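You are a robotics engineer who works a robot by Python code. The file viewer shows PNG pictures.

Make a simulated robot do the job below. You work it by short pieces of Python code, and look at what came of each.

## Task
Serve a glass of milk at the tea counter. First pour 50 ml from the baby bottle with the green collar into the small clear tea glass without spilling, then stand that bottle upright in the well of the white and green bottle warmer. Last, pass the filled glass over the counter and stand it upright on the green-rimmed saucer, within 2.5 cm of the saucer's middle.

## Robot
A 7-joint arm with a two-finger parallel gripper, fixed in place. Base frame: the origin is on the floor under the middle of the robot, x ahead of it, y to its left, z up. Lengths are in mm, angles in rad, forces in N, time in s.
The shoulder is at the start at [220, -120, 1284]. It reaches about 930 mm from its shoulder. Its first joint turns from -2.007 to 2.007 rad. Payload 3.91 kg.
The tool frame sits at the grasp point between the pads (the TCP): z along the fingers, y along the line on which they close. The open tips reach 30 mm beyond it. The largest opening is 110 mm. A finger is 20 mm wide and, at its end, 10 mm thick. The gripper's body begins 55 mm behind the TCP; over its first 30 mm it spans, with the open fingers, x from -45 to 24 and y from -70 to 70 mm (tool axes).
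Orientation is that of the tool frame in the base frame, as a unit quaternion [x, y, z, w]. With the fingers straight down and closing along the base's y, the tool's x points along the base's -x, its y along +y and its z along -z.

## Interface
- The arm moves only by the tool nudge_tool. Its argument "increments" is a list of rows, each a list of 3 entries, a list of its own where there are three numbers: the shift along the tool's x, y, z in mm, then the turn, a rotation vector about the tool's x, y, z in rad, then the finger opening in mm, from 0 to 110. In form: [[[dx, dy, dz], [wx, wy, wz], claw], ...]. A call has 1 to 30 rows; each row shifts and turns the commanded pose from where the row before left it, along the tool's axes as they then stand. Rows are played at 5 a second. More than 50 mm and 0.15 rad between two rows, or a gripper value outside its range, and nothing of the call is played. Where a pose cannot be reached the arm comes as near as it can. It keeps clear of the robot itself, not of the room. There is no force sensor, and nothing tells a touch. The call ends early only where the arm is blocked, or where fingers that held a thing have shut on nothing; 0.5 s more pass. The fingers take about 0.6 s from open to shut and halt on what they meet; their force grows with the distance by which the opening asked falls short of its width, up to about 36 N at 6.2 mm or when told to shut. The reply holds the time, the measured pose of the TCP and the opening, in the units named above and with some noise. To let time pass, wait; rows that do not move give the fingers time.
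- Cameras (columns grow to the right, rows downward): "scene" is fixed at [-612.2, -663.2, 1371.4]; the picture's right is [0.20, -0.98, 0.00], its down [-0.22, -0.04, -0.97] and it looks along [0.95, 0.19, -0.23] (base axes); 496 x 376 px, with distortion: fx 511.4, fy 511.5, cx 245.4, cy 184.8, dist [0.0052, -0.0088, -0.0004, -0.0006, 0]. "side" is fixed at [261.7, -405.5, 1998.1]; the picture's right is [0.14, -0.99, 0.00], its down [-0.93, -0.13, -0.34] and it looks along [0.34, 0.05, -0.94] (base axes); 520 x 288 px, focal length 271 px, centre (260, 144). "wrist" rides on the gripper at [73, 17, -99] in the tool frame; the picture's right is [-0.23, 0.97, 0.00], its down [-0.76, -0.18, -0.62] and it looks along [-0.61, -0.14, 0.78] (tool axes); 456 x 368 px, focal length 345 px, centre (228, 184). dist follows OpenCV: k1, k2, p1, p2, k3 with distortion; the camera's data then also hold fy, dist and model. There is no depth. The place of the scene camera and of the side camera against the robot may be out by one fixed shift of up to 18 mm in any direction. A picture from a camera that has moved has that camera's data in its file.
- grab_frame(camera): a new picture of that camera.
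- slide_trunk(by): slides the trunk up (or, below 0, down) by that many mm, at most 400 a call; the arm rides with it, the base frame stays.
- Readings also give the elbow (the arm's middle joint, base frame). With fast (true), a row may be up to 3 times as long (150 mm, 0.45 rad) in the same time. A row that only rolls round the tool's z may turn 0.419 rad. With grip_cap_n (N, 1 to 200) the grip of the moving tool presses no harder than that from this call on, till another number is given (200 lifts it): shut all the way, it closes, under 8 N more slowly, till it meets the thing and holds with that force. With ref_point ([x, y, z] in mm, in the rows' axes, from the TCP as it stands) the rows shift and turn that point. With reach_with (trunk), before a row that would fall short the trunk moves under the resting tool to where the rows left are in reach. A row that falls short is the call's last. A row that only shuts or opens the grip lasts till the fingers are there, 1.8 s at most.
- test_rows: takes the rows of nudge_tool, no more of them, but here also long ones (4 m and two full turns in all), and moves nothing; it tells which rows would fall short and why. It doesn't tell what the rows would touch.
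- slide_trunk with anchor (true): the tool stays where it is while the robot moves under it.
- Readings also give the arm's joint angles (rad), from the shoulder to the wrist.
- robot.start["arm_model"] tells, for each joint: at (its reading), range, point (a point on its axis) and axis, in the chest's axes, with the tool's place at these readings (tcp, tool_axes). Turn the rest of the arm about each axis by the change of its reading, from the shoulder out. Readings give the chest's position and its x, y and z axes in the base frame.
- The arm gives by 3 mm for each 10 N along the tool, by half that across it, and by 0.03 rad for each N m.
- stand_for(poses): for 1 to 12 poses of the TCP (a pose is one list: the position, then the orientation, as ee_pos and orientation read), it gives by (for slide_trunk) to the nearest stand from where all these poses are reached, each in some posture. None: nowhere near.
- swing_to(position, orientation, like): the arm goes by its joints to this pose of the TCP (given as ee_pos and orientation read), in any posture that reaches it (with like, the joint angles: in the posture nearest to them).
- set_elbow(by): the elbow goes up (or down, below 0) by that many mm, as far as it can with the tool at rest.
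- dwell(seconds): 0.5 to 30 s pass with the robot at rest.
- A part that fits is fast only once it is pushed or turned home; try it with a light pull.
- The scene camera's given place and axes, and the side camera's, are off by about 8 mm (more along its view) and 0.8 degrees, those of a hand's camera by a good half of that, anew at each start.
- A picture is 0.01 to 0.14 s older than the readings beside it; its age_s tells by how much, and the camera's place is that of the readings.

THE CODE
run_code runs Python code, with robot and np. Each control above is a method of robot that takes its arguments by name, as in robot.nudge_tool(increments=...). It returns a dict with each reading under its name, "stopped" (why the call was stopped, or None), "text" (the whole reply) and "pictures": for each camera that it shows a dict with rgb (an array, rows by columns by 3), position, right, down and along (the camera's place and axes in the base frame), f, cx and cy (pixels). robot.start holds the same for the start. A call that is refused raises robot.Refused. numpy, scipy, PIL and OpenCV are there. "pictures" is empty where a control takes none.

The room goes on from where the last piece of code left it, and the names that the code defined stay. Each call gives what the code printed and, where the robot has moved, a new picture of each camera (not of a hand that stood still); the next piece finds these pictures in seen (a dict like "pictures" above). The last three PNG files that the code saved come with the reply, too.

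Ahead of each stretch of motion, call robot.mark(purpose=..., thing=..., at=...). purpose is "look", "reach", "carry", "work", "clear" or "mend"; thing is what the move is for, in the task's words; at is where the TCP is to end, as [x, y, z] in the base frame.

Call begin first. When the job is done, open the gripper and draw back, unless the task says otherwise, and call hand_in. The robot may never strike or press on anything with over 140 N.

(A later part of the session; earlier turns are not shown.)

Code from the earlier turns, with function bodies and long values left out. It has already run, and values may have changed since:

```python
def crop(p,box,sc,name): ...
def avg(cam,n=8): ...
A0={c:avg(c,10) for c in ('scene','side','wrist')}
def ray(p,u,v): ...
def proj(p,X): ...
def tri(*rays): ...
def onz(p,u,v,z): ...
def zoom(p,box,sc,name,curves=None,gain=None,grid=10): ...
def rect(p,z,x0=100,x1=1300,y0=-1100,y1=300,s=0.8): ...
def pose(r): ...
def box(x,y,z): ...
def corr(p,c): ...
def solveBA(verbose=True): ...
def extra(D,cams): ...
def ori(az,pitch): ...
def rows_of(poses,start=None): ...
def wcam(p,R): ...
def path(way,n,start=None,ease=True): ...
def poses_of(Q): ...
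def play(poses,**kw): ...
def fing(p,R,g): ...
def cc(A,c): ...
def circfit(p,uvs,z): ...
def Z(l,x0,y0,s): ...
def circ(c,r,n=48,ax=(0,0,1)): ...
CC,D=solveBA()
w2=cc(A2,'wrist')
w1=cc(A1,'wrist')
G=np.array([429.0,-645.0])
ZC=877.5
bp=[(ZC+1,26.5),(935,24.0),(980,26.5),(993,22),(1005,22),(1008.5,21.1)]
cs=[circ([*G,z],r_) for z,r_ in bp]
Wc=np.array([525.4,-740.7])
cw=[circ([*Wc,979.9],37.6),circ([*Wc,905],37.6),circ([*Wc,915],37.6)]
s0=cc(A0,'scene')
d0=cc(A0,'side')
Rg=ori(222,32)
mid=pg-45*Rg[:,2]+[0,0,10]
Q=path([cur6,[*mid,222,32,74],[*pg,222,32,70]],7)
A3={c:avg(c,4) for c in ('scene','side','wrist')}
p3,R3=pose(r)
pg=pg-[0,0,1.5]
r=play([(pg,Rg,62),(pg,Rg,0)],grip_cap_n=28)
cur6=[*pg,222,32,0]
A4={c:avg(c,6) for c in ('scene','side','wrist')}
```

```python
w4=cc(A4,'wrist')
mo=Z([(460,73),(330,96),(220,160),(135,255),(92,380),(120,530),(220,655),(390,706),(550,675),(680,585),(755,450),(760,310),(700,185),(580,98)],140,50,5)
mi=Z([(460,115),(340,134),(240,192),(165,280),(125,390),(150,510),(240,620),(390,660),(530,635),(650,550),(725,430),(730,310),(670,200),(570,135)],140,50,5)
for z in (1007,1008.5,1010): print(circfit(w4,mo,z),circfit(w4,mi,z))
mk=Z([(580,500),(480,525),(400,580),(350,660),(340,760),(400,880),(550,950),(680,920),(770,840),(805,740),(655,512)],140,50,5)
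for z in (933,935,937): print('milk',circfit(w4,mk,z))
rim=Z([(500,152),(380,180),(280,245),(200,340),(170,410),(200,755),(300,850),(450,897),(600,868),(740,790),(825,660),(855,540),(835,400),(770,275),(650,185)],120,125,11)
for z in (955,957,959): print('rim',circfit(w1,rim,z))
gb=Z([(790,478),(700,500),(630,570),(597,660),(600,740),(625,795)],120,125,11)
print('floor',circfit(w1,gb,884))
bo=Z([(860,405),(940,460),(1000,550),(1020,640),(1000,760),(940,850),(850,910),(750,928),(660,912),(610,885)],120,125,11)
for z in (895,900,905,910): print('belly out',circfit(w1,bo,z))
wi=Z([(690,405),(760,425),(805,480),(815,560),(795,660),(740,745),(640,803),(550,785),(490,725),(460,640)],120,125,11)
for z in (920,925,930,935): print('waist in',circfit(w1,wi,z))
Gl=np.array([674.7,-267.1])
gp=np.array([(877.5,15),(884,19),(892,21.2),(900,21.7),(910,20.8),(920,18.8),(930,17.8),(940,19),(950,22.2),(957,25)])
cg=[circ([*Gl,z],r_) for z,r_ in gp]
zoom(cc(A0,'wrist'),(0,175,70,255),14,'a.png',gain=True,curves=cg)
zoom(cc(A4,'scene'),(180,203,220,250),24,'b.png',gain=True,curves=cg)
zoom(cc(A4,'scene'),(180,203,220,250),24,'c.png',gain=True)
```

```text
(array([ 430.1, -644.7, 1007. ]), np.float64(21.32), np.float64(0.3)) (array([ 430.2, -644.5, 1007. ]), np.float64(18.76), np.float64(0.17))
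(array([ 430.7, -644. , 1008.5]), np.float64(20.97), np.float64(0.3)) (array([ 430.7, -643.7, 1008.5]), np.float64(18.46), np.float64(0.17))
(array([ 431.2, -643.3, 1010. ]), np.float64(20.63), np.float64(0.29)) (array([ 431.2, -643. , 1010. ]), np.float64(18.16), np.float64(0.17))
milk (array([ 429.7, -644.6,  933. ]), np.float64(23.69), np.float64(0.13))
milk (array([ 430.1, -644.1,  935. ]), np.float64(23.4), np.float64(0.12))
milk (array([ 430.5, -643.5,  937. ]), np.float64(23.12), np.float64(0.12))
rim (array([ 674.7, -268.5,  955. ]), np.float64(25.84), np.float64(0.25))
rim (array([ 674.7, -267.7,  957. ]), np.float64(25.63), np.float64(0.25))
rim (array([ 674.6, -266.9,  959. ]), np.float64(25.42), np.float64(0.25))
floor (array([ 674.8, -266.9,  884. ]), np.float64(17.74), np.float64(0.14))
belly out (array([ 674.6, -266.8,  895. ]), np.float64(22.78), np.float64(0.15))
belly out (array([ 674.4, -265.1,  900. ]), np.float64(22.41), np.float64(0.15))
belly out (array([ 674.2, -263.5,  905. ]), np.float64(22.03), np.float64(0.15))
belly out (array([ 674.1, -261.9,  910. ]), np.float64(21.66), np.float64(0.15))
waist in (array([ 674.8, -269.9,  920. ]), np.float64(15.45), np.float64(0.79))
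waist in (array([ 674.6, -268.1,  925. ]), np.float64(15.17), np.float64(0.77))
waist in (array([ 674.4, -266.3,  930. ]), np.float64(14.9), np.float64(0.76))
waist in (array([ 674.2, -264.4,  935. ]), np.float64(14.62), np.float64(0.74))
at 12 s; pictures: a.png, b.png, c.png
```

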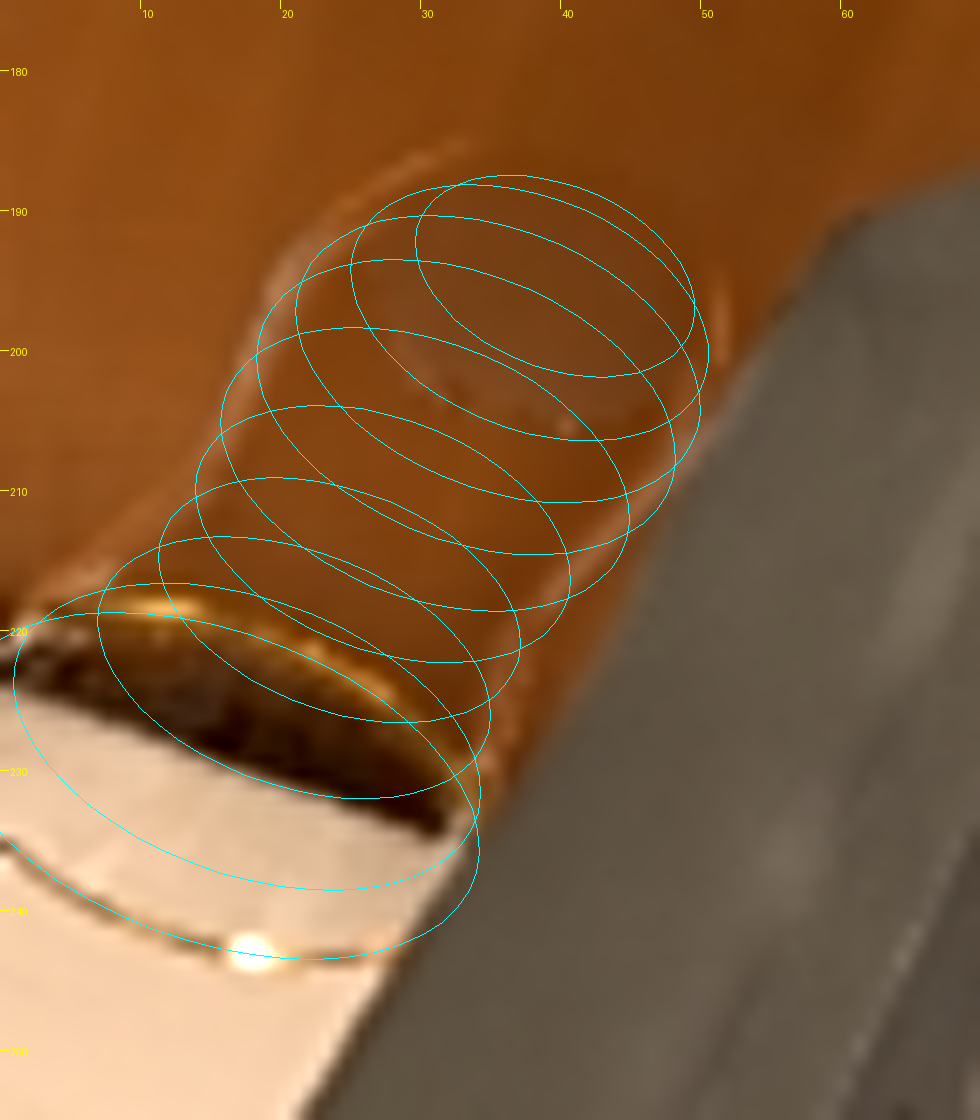

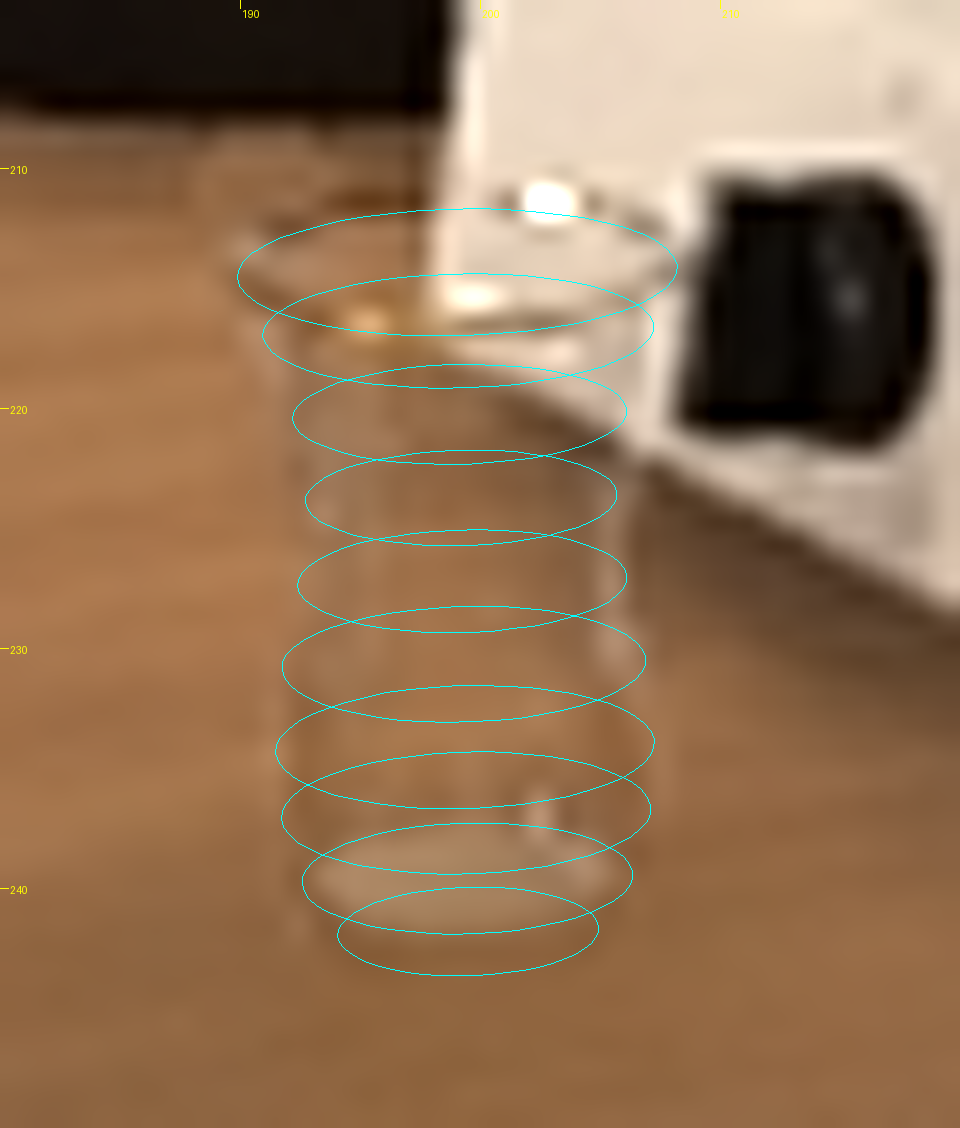

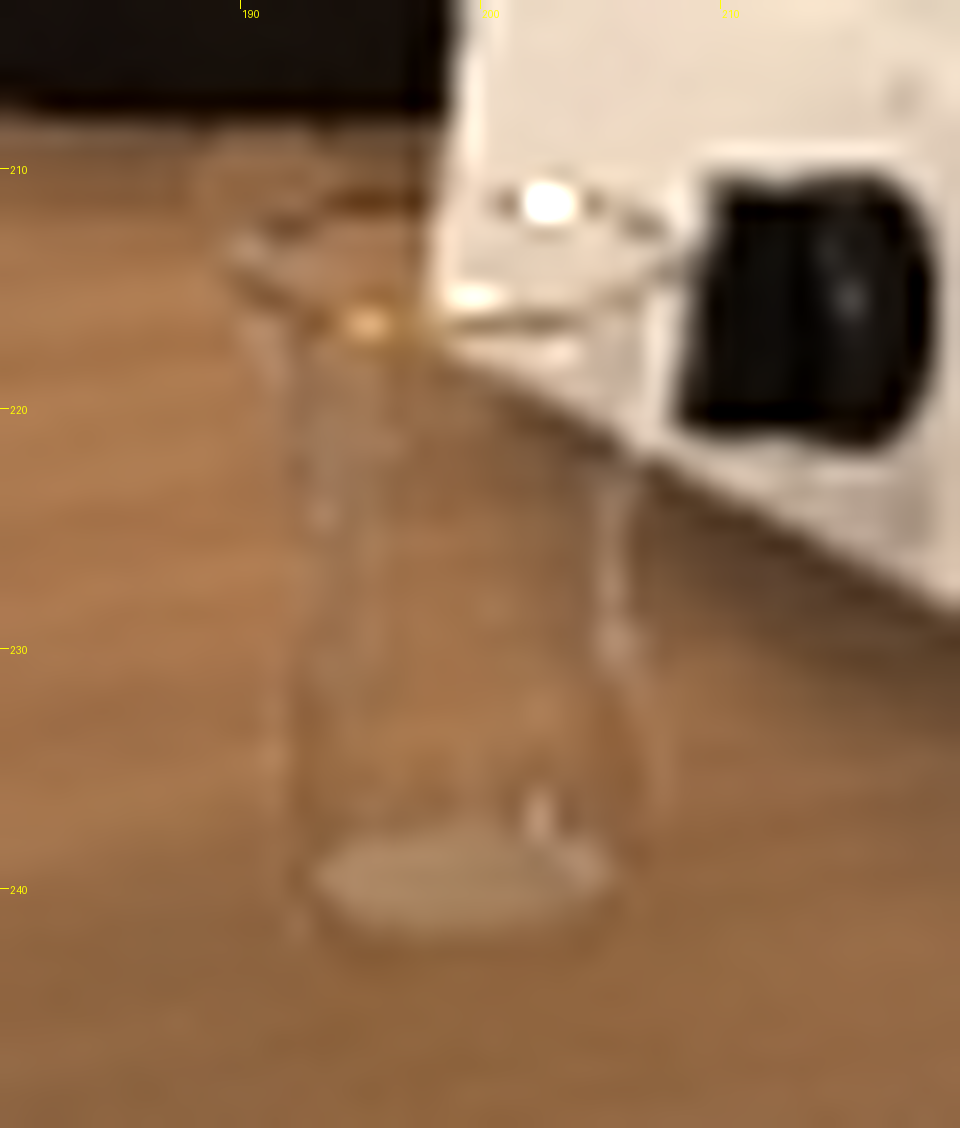

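```python
gi=np.array([(884,17.7),(889,19.5),(895,20.3),(902,19.8),(910,18.4),(920,16.6),(928,16.1),(934,16.5),(940,17.6),(950,20.7),(958,23.5)])
def gvol(z):
    zz=np.linspace(884,z,200); return np.trapezoid(np.pi*np.interp(zz,*gi.T)**2,zz)/1000
print([(z,round(gvol(z),1)) for z in range(890,958,4)])
# bottle, height from mouth
hh,xx=np.meshgrid(np.arange(-126.5,0,0.25)+.125,np.arange(-24,24,0.25)+.125)
ri=np.interp(hh,[-127,-28,-15,0],[23.7,23.7,18.6,18.6]); wd=2*np.sqrt(np.clip(ri**2-xx**2,0,None))*.0625/1000
print('start ml',wd[hh<935-1007.5].sum())
def keep(a,head=0):
    a=np.radians(a); return wd[hh*np.cos(a)-(xx-18.6)*np.sin(a)<head].sum()
print([(a,round(keep(a),1),round(keep(a,1.5),1)) for a in range(66,90)])
fv=np.array([np.cos(np.radians(222)),np.sin(np.radians(222)),0])
mouth_t=Rg.T@(np.array([429.8,-644.8,1007.7])-pg); ax_t=Rg.T@np.array([0,0,1.]); f_t=Rg.T@fv
lip_t=mouth_t+21*f_t; print(mouth_t,lip_t)
bot_t=np.vstack([circ(mouth_t+h*ax_t,np.interp(h,[-131,-28,-15,-3,0],[26.6,26.6,22,22,21]),36,ax_t) for h in np.linspace(-130.5,0,45)])
def lipposes(Q): 
    out=[]
    for q in Q:
        R=ori(q[3],q[4]); out.append((np.array(q[:3])-R@lip_t,R,q[5]))
    return out
def dcyl(X,c,r,top):
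    a=np.linalg.norm(X[:,:2]-c,axis=1)-r; b=X[:,2]-top
    return np.min(np.where((a>0)&(b>0),np.hypot(a,b),np.maximum(a,b)))
def dstove(X):
    u=(X[:,0]+X[:,1])/1.4142; v=(X[:,0]-X[:,1])/1.4142
    d=np.c_[np.maximum(-5-u,u-475),735-v,X[:,2]-962]; return np.min(np.linalg.norm(np.clip(d,0,None),axis=1))
lip0=pg+Rg@lip_t; LP=np.array([*Gl,0])-9*fv
way=[[*lip0,222,32,0],[*(lip0+[0,3,70]),222,32,0],[*(lip0+[40,55,122]),222,32,0],[615,-345,1122,222,44,0],[LP[0]-6,LP[1]-6,1065,222,68,0],[LP[0],LP[1],992,222,94,0]]
Qc=path(way,28); Pc=lipposes(Qc)
for q,(p,R,g),row in zip(Qc,Pc,rows_of(Pc)):
    X=bot_t@R.T+p
    print(q[:5].round(),round(dcyl(X,Gl,26,958)),round(dcyl(X,D['blue_top'][:2],27,1008)),round(dstove(X)),round(np.linalg.norm(row[0])),round(np.linalg.norm(row[1]),3))
print(robot.test_rows(increments=rows_of(Pc))['text'])
```

```text
[(890, np.float64(6.6)), (894, np.float64(11.6)), (898, np.float64(16.7)), (902, np.float64(21.7)), (906, np.float64(26.5)), (910, np.float64(30.9)), (914, np.float64(35.0)), (918, np.float64(38.8)), (922, np.float64(42.3)), (926, np.float64(45.6)), (930, np.float64(48.9)), (934, np.float64(52.3)), (938, np.float64(55.9)), (942, np.float64(59.8)), (946, np.float64(64.2)), (950, np.float64(69.3)), (954, np.float64(75.1))]
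start ml 95.30582195548507
[(66, np.float64(145.0), np.float64(150.6)), (67, np.float64(141.5), np.float64(147.3)), (68, np.float64(137.6), np.float64(143.7)), (69, np.float64(133.3), np.float64(139.7)), (70, np.float64(128.7), np.float64(135.4)), (71, np.float64(123.6), np.float64(130.6)), (72, np.float64(117.9), np.float64(125.4)), (73, np.float64(111.9), np.float64(119.6)), (74, np.float64(105.6), np.float64(113.5)), (75, np.float64(99.2), np.float64(107.1)), (76, np.float64(92.7), np.float64(100.6)), (77, np.float64(86.1), np.float64(94.1)), (78, np.float64(79.5), np.float64(87.5)), (79, np.float64(72.9), np.float64(80.8)), (80, np.float64(66.4), np.float64(74.2)), (81, np.float64(60.0), np.float64(67.7)), (82, np.float64(53.6), np.float64(61.2)), (83, np.float64(47.4), np.float64(54.8)), (84, np.float64(41.4), np.float64(48.6)), (85, np.float64(35.6), np.float64(42.6)), (86, np.float64(29.9), np.float64(36.7)), (87, np.float64(24.6), np.float64(31.0)), (88, np.float64(19.5), np.float64(25.6)), (89, np.float64(14.8), np.float64(20.6))]
[29.46533054 -0.38667552 -7.27082713] [40.59363509 -0.38667552 10.53818289]
[ 414. -659. 1017.  222.   32.] 398 73 120 10 0.0
[ 414. -659. 1031.  222.   32.] 397 72 120 14 0.0
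[ 414. -658. 1048.  222.   32.] 397 72 120 17 0.0
[ 414. -657. 1066.  222.   32.] 396 71 119 18 0.0
[ 415. -655. 1084.  222.   32.] 394 69 117 18 0.0
[ 424. -643. 1104.  222.   32.] 379 59 103 25 0.0
[ 440. -623. 1123.  222.   32.] 355 47 82 32 0.0
[ 457. -601. 1130.  222.   32.] 328 39 62 28 0.0
[ 472. -577. 1130.  222.   32.] 300 39 43 28 0.003
[ 489. -551. 1129.  222.   33.] 268 47 37 32 0.009
[ 507. -521. 1129.  222.   34.] 232 67 37 35 0.014
[ 526. -489. 1128.  222.   35.] 193 94 36 37 0.02
[ 545. -457. 1127.  222.   36.] 154 127 36 38 0.025
[ 564. -425. 1126.  222.   38.] 116 163 37 38 0.03
[ 582. -394. 1125.  222.   40.] 81 198 39 36 0.034
[ 600. -367. 1124.  222.   42.] 54 232 43 34 0.038
[ 617. -343. 1122.  222.   44.] 44 262 45 30 0.04
[ 634. -320. 1115.  222.   48.] 31 290 45 31 0.066
[ 651. -297. 1102.  222.   53.] 21 317 43 31 0.095
[ 665. -280. 1087.  222.   60.] 17 336 41 26 0.107
[ 674. -269. 1071.  222.   66.] 34 346 39 18 0.104
[ 677. -266. 1057.  222.   71.] 39 348 37 11 0.093
[ 679. -264. 1044.  222.   76.] 39 349 37 10 0.09
[ 680. -263. 1030.  222.   81.] 36 350 36 10 0.084
[ 681. -262. 1018.  222.   85.] 32 351 36 9 0.076
[ 681. -261. 1007.  222.   89.] 26 351 36 8 0.065
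[ 681. -261.  998.  222.   92.] 21 351 36 7 0.052
[ 681. -261.  992.  222.   94.] 17 352 36 5 0.036
every row is in reach
at 12 s; pictures: scene, wrist, side
```

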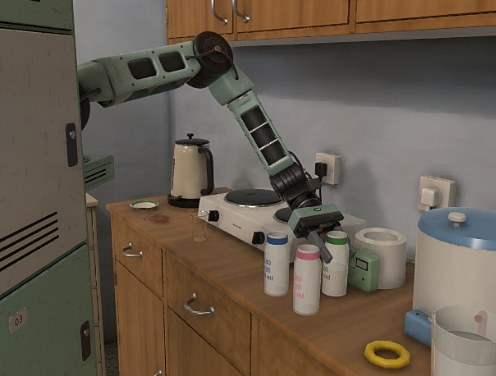

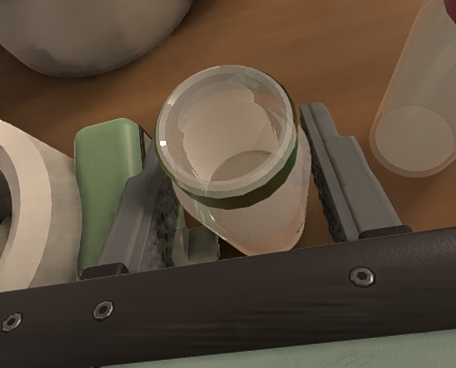

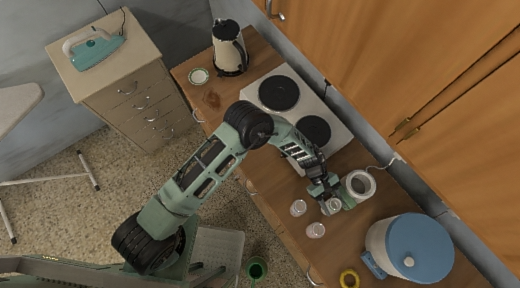

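```python
way=[[*lip0,222,32,0],[*(lip0+[0,3,70]),222,32,0],[*(lip0+[40,55,122]),222,32,0],[615,-345,1125,222,46,0],[LP[0],LP[1],1070,222,72,0]]
Qc=path(way,24); Pc=lipposes(Qc)
print(min(dcyl(bot_t@R.T+p,Gl,26,958) for p,R,g in Pc),max(np.linalg.norm(x[1]) for x in rows_of(Pc)))
robot.mark(purpose="carry",thing="baby bottle with the green collar, to the tea glass",at=Pc[-1][0].round().tolist())
r=play(Pc); curL=list(Qc[-1])
A5={c:avg(c,6) for c in ('scene','side','wrist')}; r5=r; p5,R5=pose(r)
def botcur(p,R): return [circ(mouth_t+h*ax_t,r_,48,ax_t)@R.T+p for h,r_ in [(0,21.1),(-28,26.6),(-130,26.6)]]
rimc=[circ([*Gl,957.5],25.6)]
zoom(cc(A5,'wrist'),(60,0,400,280),3,'a.png',grid=20,curves=botcur(p5,R5)+rimc)
zoom(cc(A5,'scene'),(150,140,240,250),9,'b.png',gain=True,curves=botcur(p5,R5)+rimc)
```

```text
22.63052167579565 0.07874288700263934
time_s: 17.6
ee_pos: [712.3, -232.1, 1068.4]
orientation: [-0.352, 0.923, -0.056, -0.147]
grip_width: 53.2
joint angles: [0.134, 0.836, 0.009, 1.658, -0.319, 0.883, -0.623]
elbow: [524.6, -159.6, 1510.7]
joints allow a turn about the tool's z of: [4.712, -2.793]
trunk travel left (down, up): [-859.0, 131.0]
chest position: [222.2, -0.9, 1282.5]
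chest axes: [[1.0, 0.0, -0.0012], [0.0, 1.0, 0.0006], [0.0012, -0.0006, 1.0]]
err [0.1 0.7 0.9] [-0.08  0.1   0.24]
at 18 s; pictures: scene, wrist, side, a.png, b.png
```

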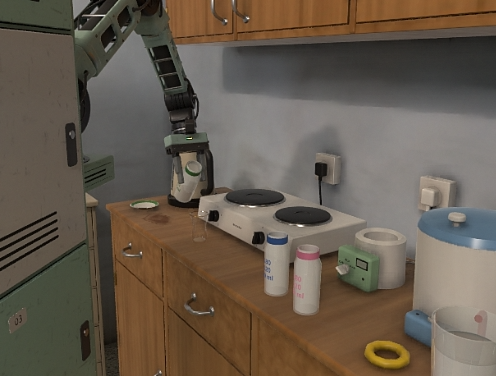

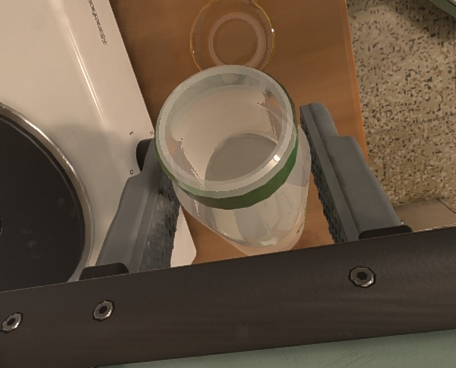

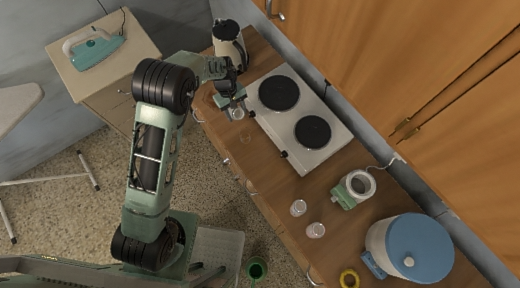

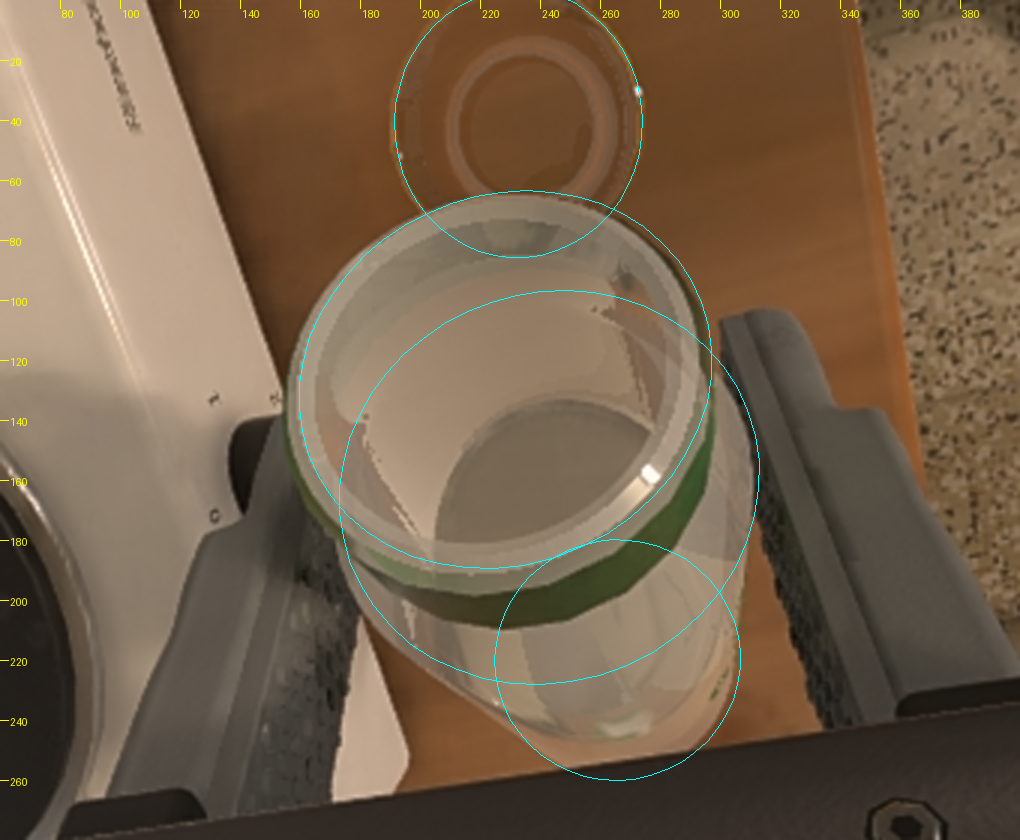

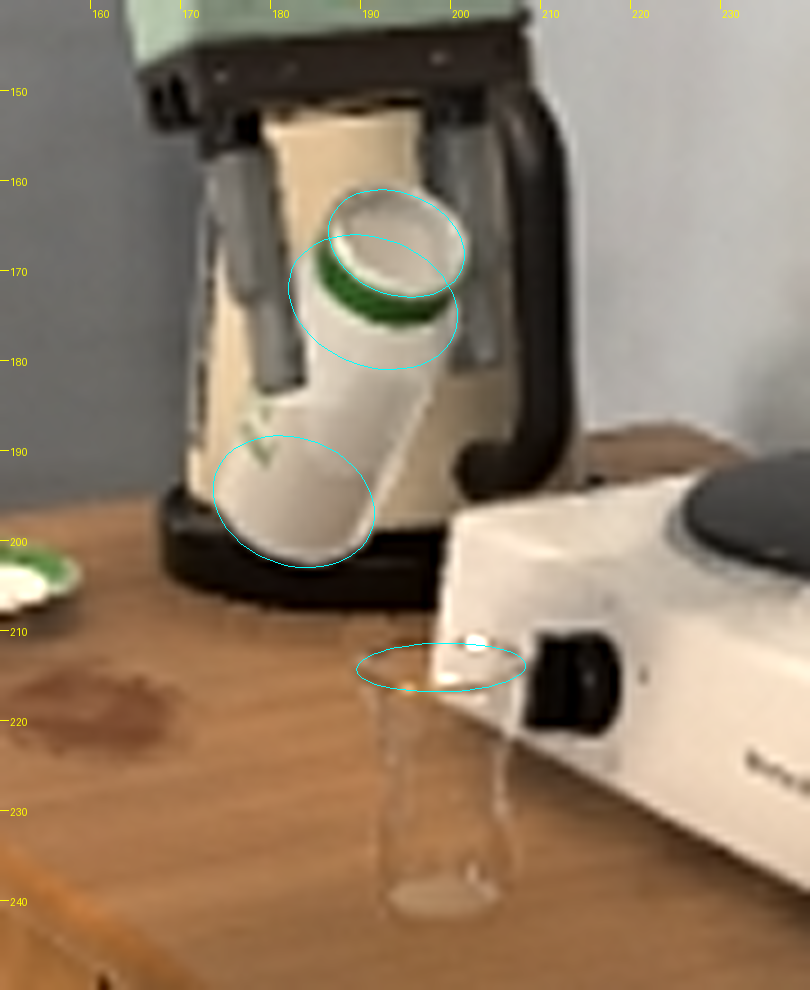

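```python
Qd=path([curL,[LP[0],LP[1],1003,222,93,0],[LP[0],LP[1],975,222,105,0]],16); Pd=lipposes(Qd)
print([round(dcyl(bot_t@R.T+p,Gl,26,958)) for p,R,g in Pd])
robot.mark(purpose="work",thing="pour 50 ml from the baby bottle into the tea glass",at=lipposes([[LP[0],LP[1],972,222,115,0]])[0][0].round().tolist())
r=play(Pd); curL=list(Qd[-1])
def look(r,levels=(931,)):
    A={c:avg(c,6) for c in ('scene','wrist')}; p,R=pose(r)
    print('tilt',np.degrees(np.arccos((R@ax_t)[2])).round(2),'lip',(p+R@lip_t).round(1))
    zoom(cc(A,'wrist'),(100,0,360,260),4,'a.png',grid=20,curves=rimc)
    zoom(cc(A,'scene'),(170,185,230,250),16,'b.png',gain=True,curves=[circ([*Gl,z],np.interp(z,*gi.T)) for z in levels])
    return A
A6=look(r)
```

```text
[53, 52, 50, 48, 46, 42, 39, 35, 30, 25, 21, 17, 13, 11, 9, 8]
time_s: 21.1
ee_pos: [708.2, -237.1, 996.2]
orientation: [-0.354, 0.926, 0.045, 0.121]
grip_width: 53.2
joint angles: [0.6, 0.916, 0.356, 1.904, -0.204, 0.243, -0.929]
elbow: [493.3, -292.3, 1489.2]
joints allow a turn about the tool's z of: [5.236, -2.967]
trunk travel left (down, up): [-859.0, 131.0]
chest position: [222.1, -1.2, 1282.6]
chest axes: [[1.0, 0.0001, -0.0011], [-0.0001, 1.0, 0.0009], [0.0011, -0.0009, 1.0]]
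err [-0.  -0.7  0.5] [0.17 0.16 0.13]
tilt 72.84 lip [ 681.3 -261.8  975.6]
at 22 s; pictures: scene, wrist, side, a.png, b.png
```

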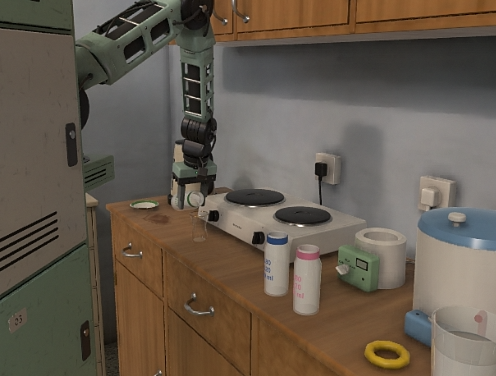

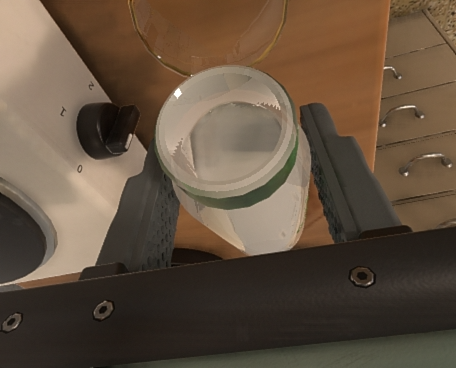

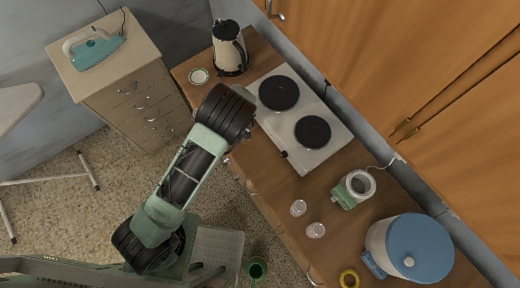

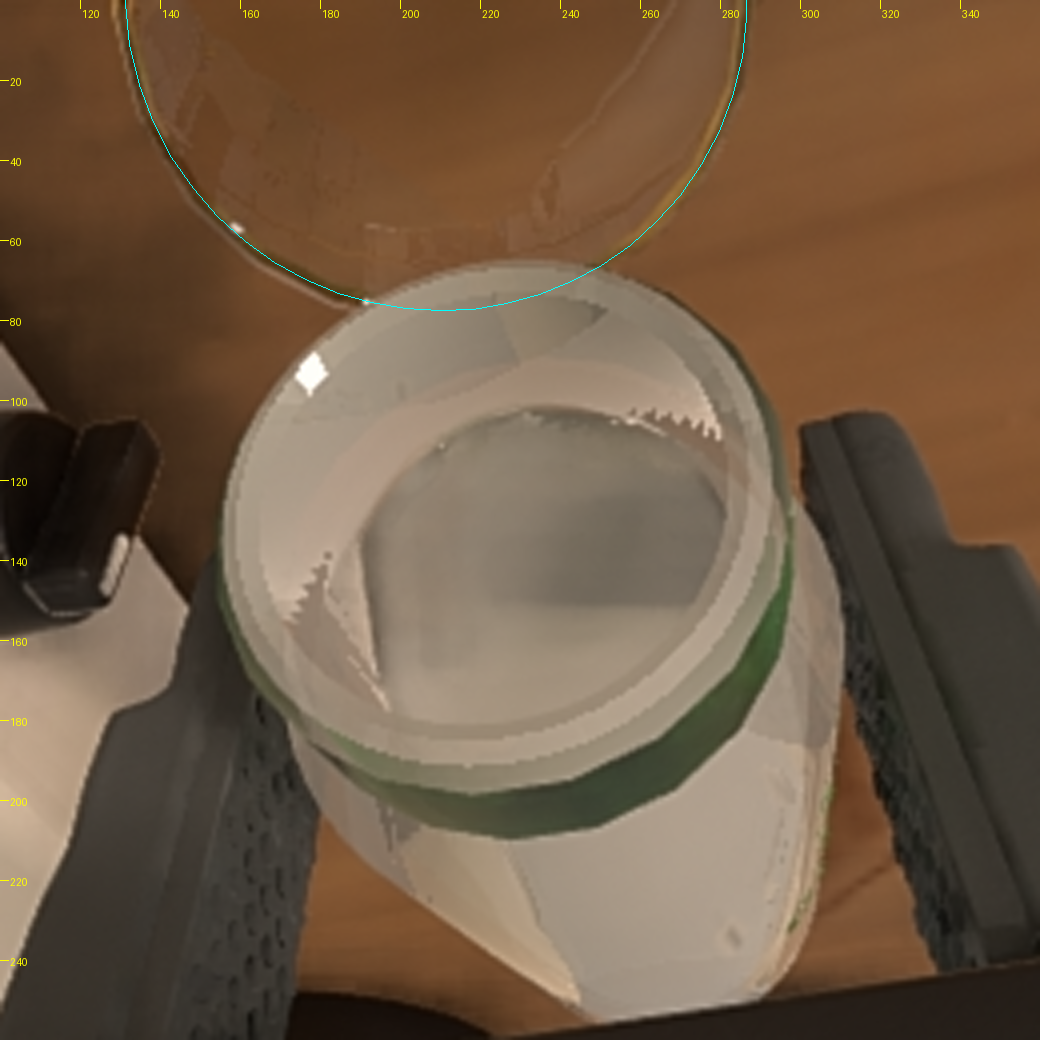

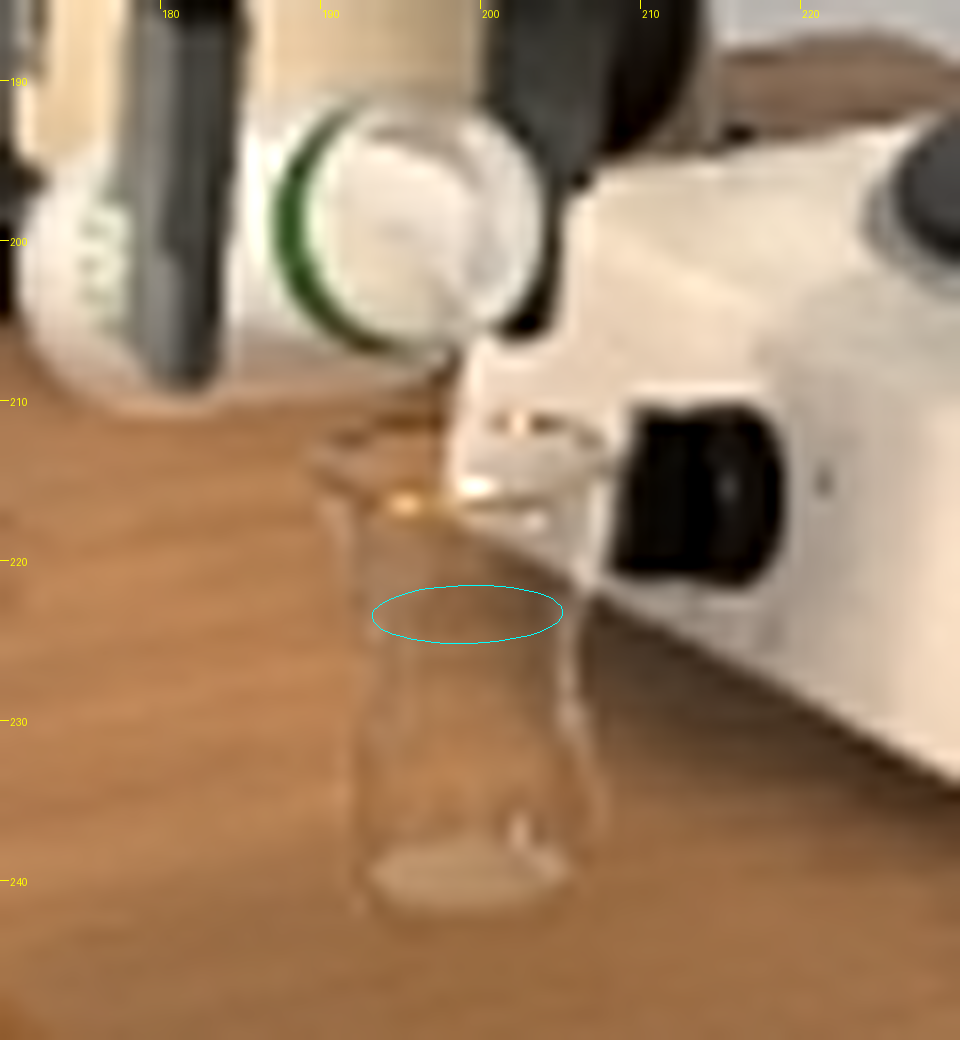

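```python
LP=np.array([*Gl,0])-7.5*fv
Qd=path([curL,[LP[0],LP[1],971,222,112,0]],10); Pd=lipposes(Qd)
print([round(dcyl(bot_t@R.T+p,Gl,26,958)) for p,R,g in Pd])
r=play(Pd); curL=list(Qd[-1])
A7=look(r,levels=(909,931))
```

```text
[8, 8, 7, 7, 7, 7, 7, 7, 7, 7]
time_s: 23.8
ee_pos: [705.2, -240.4, 997.7]
orientation: [-0.351, 0.917, 0.067, 0.176]
grip_width: 53.2
joint angles: [0.759, 0.955, 0.487, 1.944, -0.216, 0.168, -1.011]
elbow: [471.4, -334.5, 1476.0]
joints allow a turn about the tool's z of: [5.411, -2.967]
trunk travel left (down, up): [-859.0, 131.0]
chest position: [222.0, -1.3, 1282.6]
chest axes: [[1.0, 0.0, -0.001], [0.0, 1.0, 0.001], [0.001, -0.001, 1.0]]
err [ 0.1 -1.1  1.7] [0.08 0.29 0.09]
tilt 79.71 lip [ 680.3 -263.3  972.9]
at 25 s; pictures: scene, wrist, side, a.png, b.png
```

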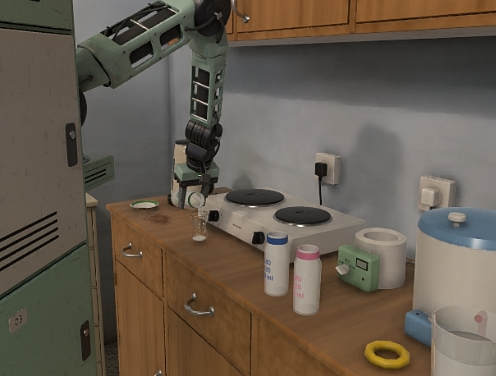

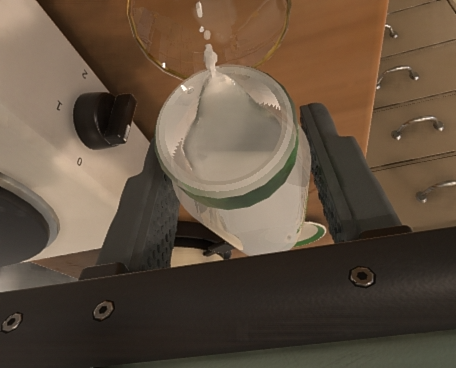

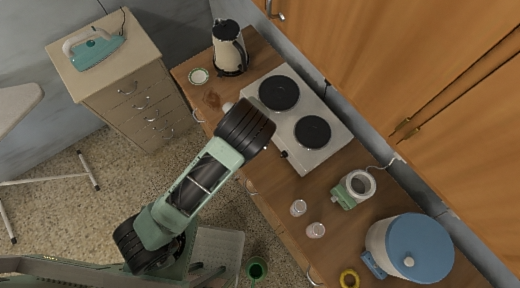

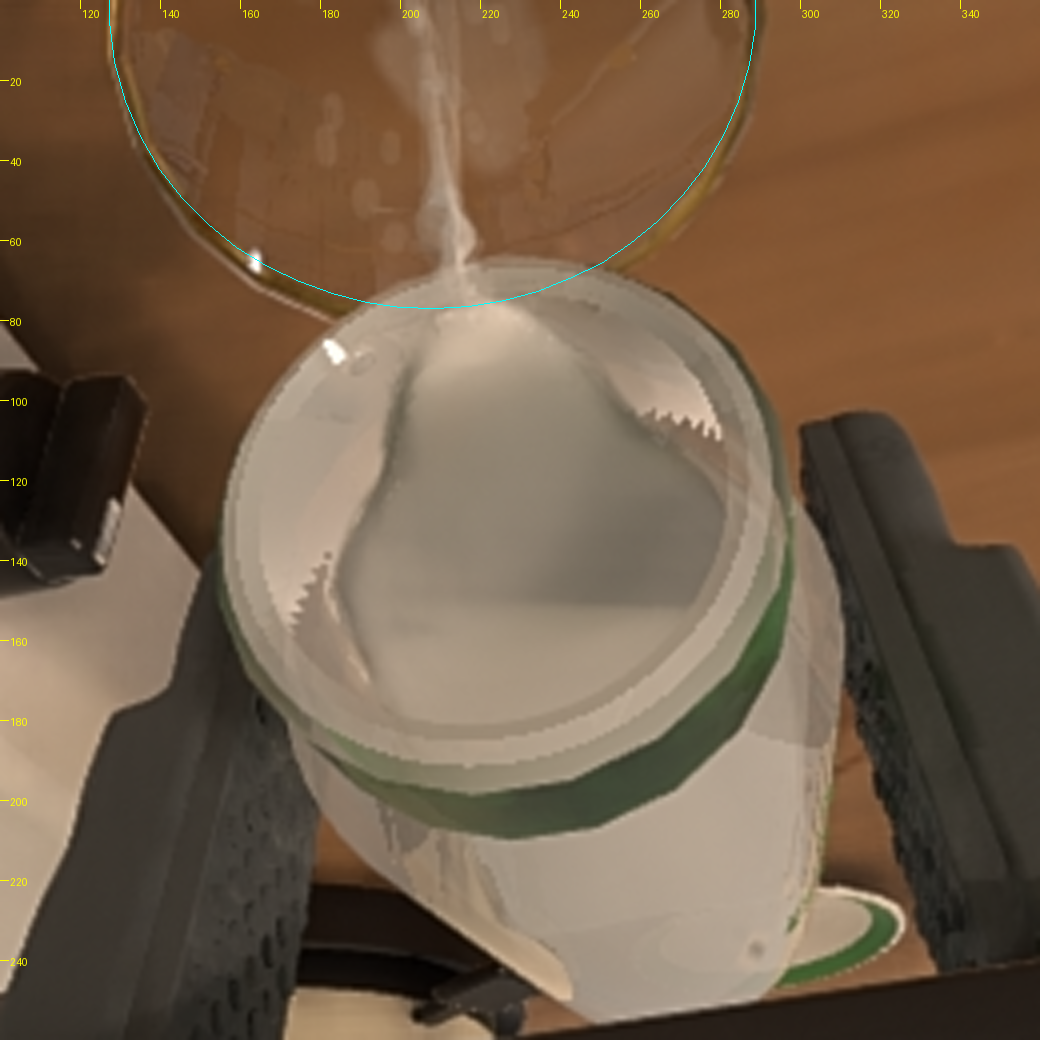

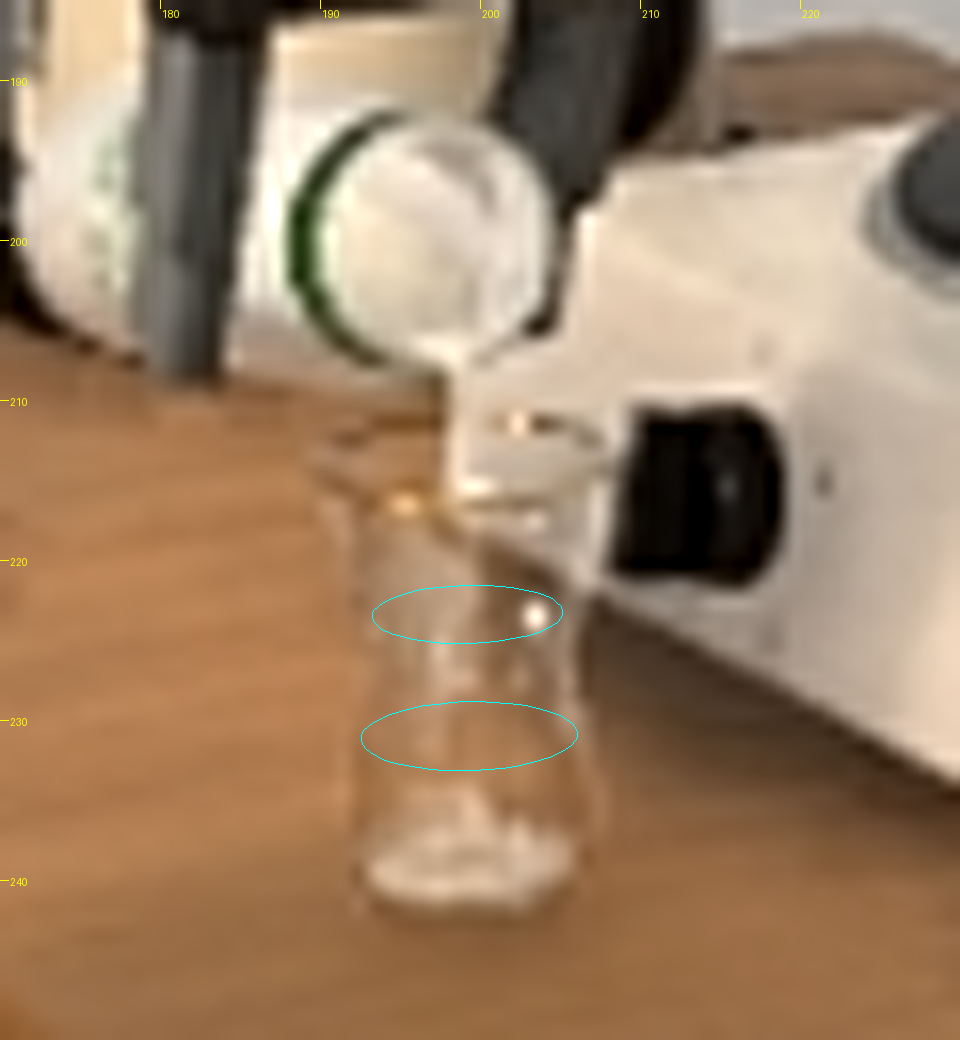

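```python
bg=A6['scene']['f32']; s0=cc(A0,'scene')
zs=np.arange(884,950,0.25)
vtop=np.array([proj(s0,circ([*Gl,z],np.interp(z,*gi.T)))[:,1].min() for z in zs])
def level(im):
    g=np.median(im[250:300,150:250,2])/np.median(bg[250:300,150:250,2])
    d=(im[...,2]/g-bg[...,2])[218:241,196:203]; d=np.median(d,axis=1)
    top=d.max(); i=int(np.argmax(d))
    while i>0 and d[i-1]>top/2: i-=1
    v=218+i-0.5+(top/2-d[i-1])/(d[i]-d[i-1]+1e-9)
    z=np.interp(-v,-(vtop+0.1),zs); return round(float(z),1),round(float(gvol(z)),1)
Qd=path([curL,[LP[0],LP[1],970,222,115,0]],6); Pd=lipposes(Qd)
r=play(Pd); curL=list(Qd[-1])
log=[]
for i in range(3):
    im=robot.grab_frame(camera='scene')['pictures']['scene']['rgb'].astype(float); log.append((r['time_s'],level(im),im))
    r=robot.dwell(seconds=0.6)
A8={c:avg(c,1) for c in ('scene','wrist')}
print([l[:2] for l in log],r['time_s'],level(A8['scene']['f32']))
zoom(cc(A8,'scene'),(170,185,230,250),16,'b.png',gain=True,curves=[circ([*Gl,931],16.3)])
```

```text
time_s: 29.9
ee_pos: [703.5, -240.8, 997.4]
orientation: [-0.349, 0.913, 0.075, 0.2]
grip_width: 53.2
joint angles: [0.82, 0.977, 0.536, 1.962, -0.227, 0.134, -1.04]
elbow: [463.2, -352.4, 1469.2]
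joints allow a turn about the tool's z of: [5.411, -2.967]
trunk travel left (down, up): [-859.0, 131.0]
chest position: [222.0, -1.3, 1282.6]
chest axes: [[1.0, 0.0, -0.001], [0.0, 1.0, 0.0009], [0.001, -0.0009, 1.0]]
err [-0.5 -0.6  0.7] [0.22 0.35 0.11]
[(29.9, (896.2, 14.5)), (30.7, (901.3, 20.8)), (31.5, (902.9, 22.9))] 32.3 (905.8, 26.3)
at 33 s; pictures: scene, wrist, side, b.png
```

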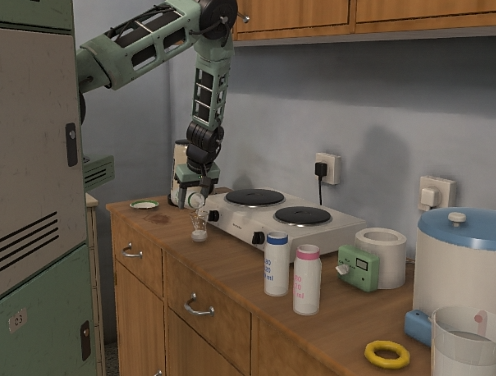

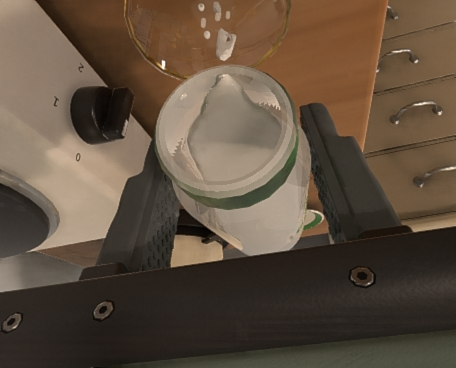

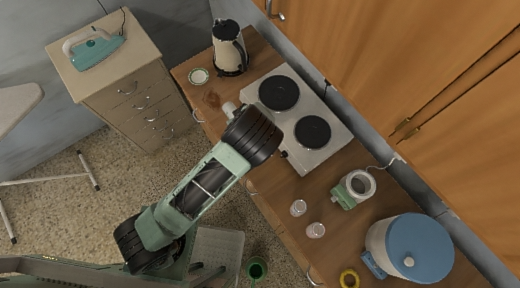

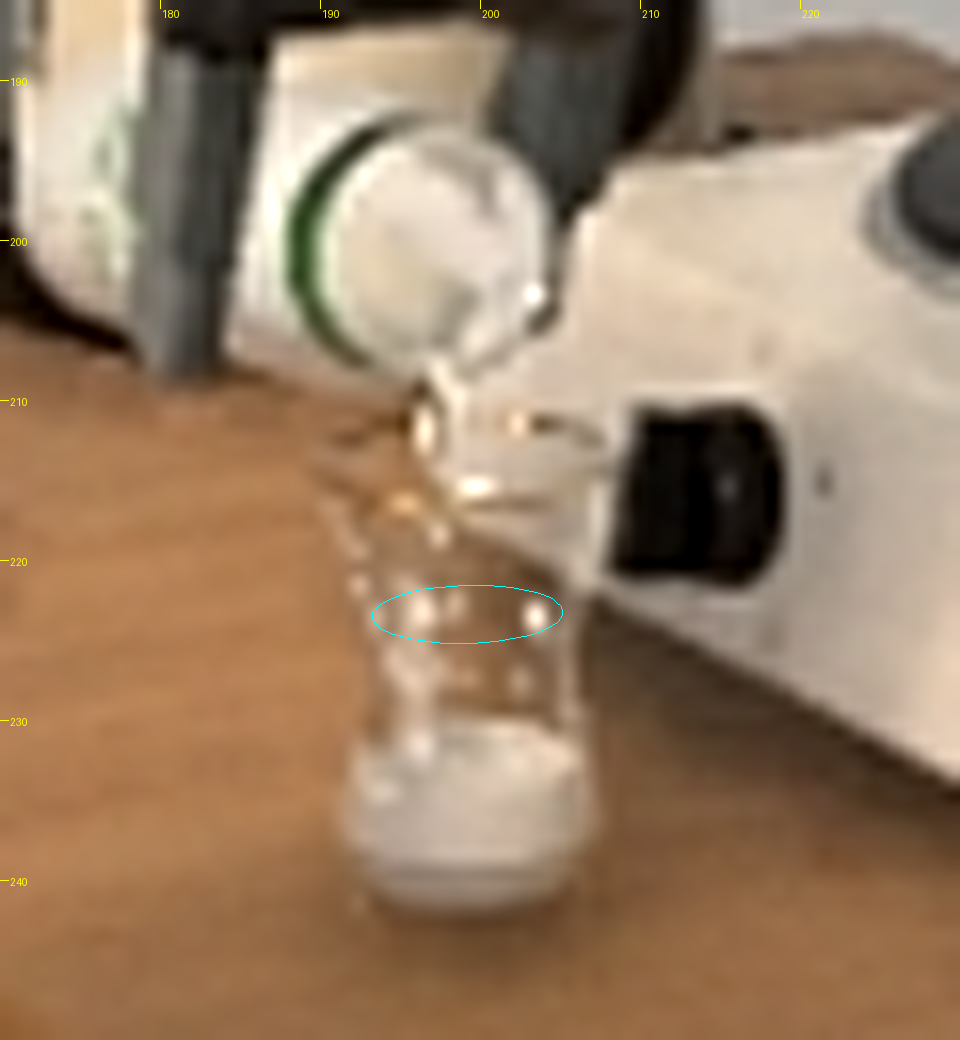

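```python
print(level(robot.grab_frame(camera='scene')['pictures']['scene']['rgb'].astype(float)))
LP=np.array([*Gl,0])-2.5*fv
Qd=path([curL,[LP[0],LP[1],970,222,117.5,0]],5); Pd=lipposes(Qd)
r=play(Pd); curL=list(Qd[-1])
log=[]
for i in range(3):
    im=robot.grab_frame(camera='scene')['pictures']['scene']['rgb'].astype(float); log.append((r['time_s'],level(im),im))
    r=robot.dwell(seconds=0.6)
A8={c:avg(c,1) for c in ('scene','wrist')}
print([l[:2] for l in log],r['time_s'],level(A8['scene']['f32']))
zoom(cc(A8,'scene'),(170,185,230,250),16,'b.png',gain=True,curves=[circ([*Gl,931],16.3)])
```

```text
(909.5, 30.4)
time_s: 37.5
ee_pos: [700.5, -244.5, 999.3]
orientation: [-0.347, 0.908, 0.083, 0.221]
grip_width: 53.2
joint angles: [0.894, 1.0, 0.588, 1.979, -0.243, 0.115, -1.073]
elbow: [449.6, -368.6, 1462.8]
joints allow a turn about the tool's z of: [5.411, -2.793]
trunk travel left (down, up): [-859.0, 131.0]
chest position: [222.0, -1.4, 1282.6]
chest axes: [[1.0, 0.0, -0.001], [0.0, 1.0, 0.001], [0.001, -0.001, 1.0]]
err [ 1.1 -0.2  1.2] [0.23 0.2  0.11]
[(37.5, (912.9, 33.9)), (38.3, (919.7, 40.3)), (39.1, (922.7, 42.8))] 39.9 (924.9, 44.7)
at 40 s; pictures: scene, wrist, side, b.png
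```

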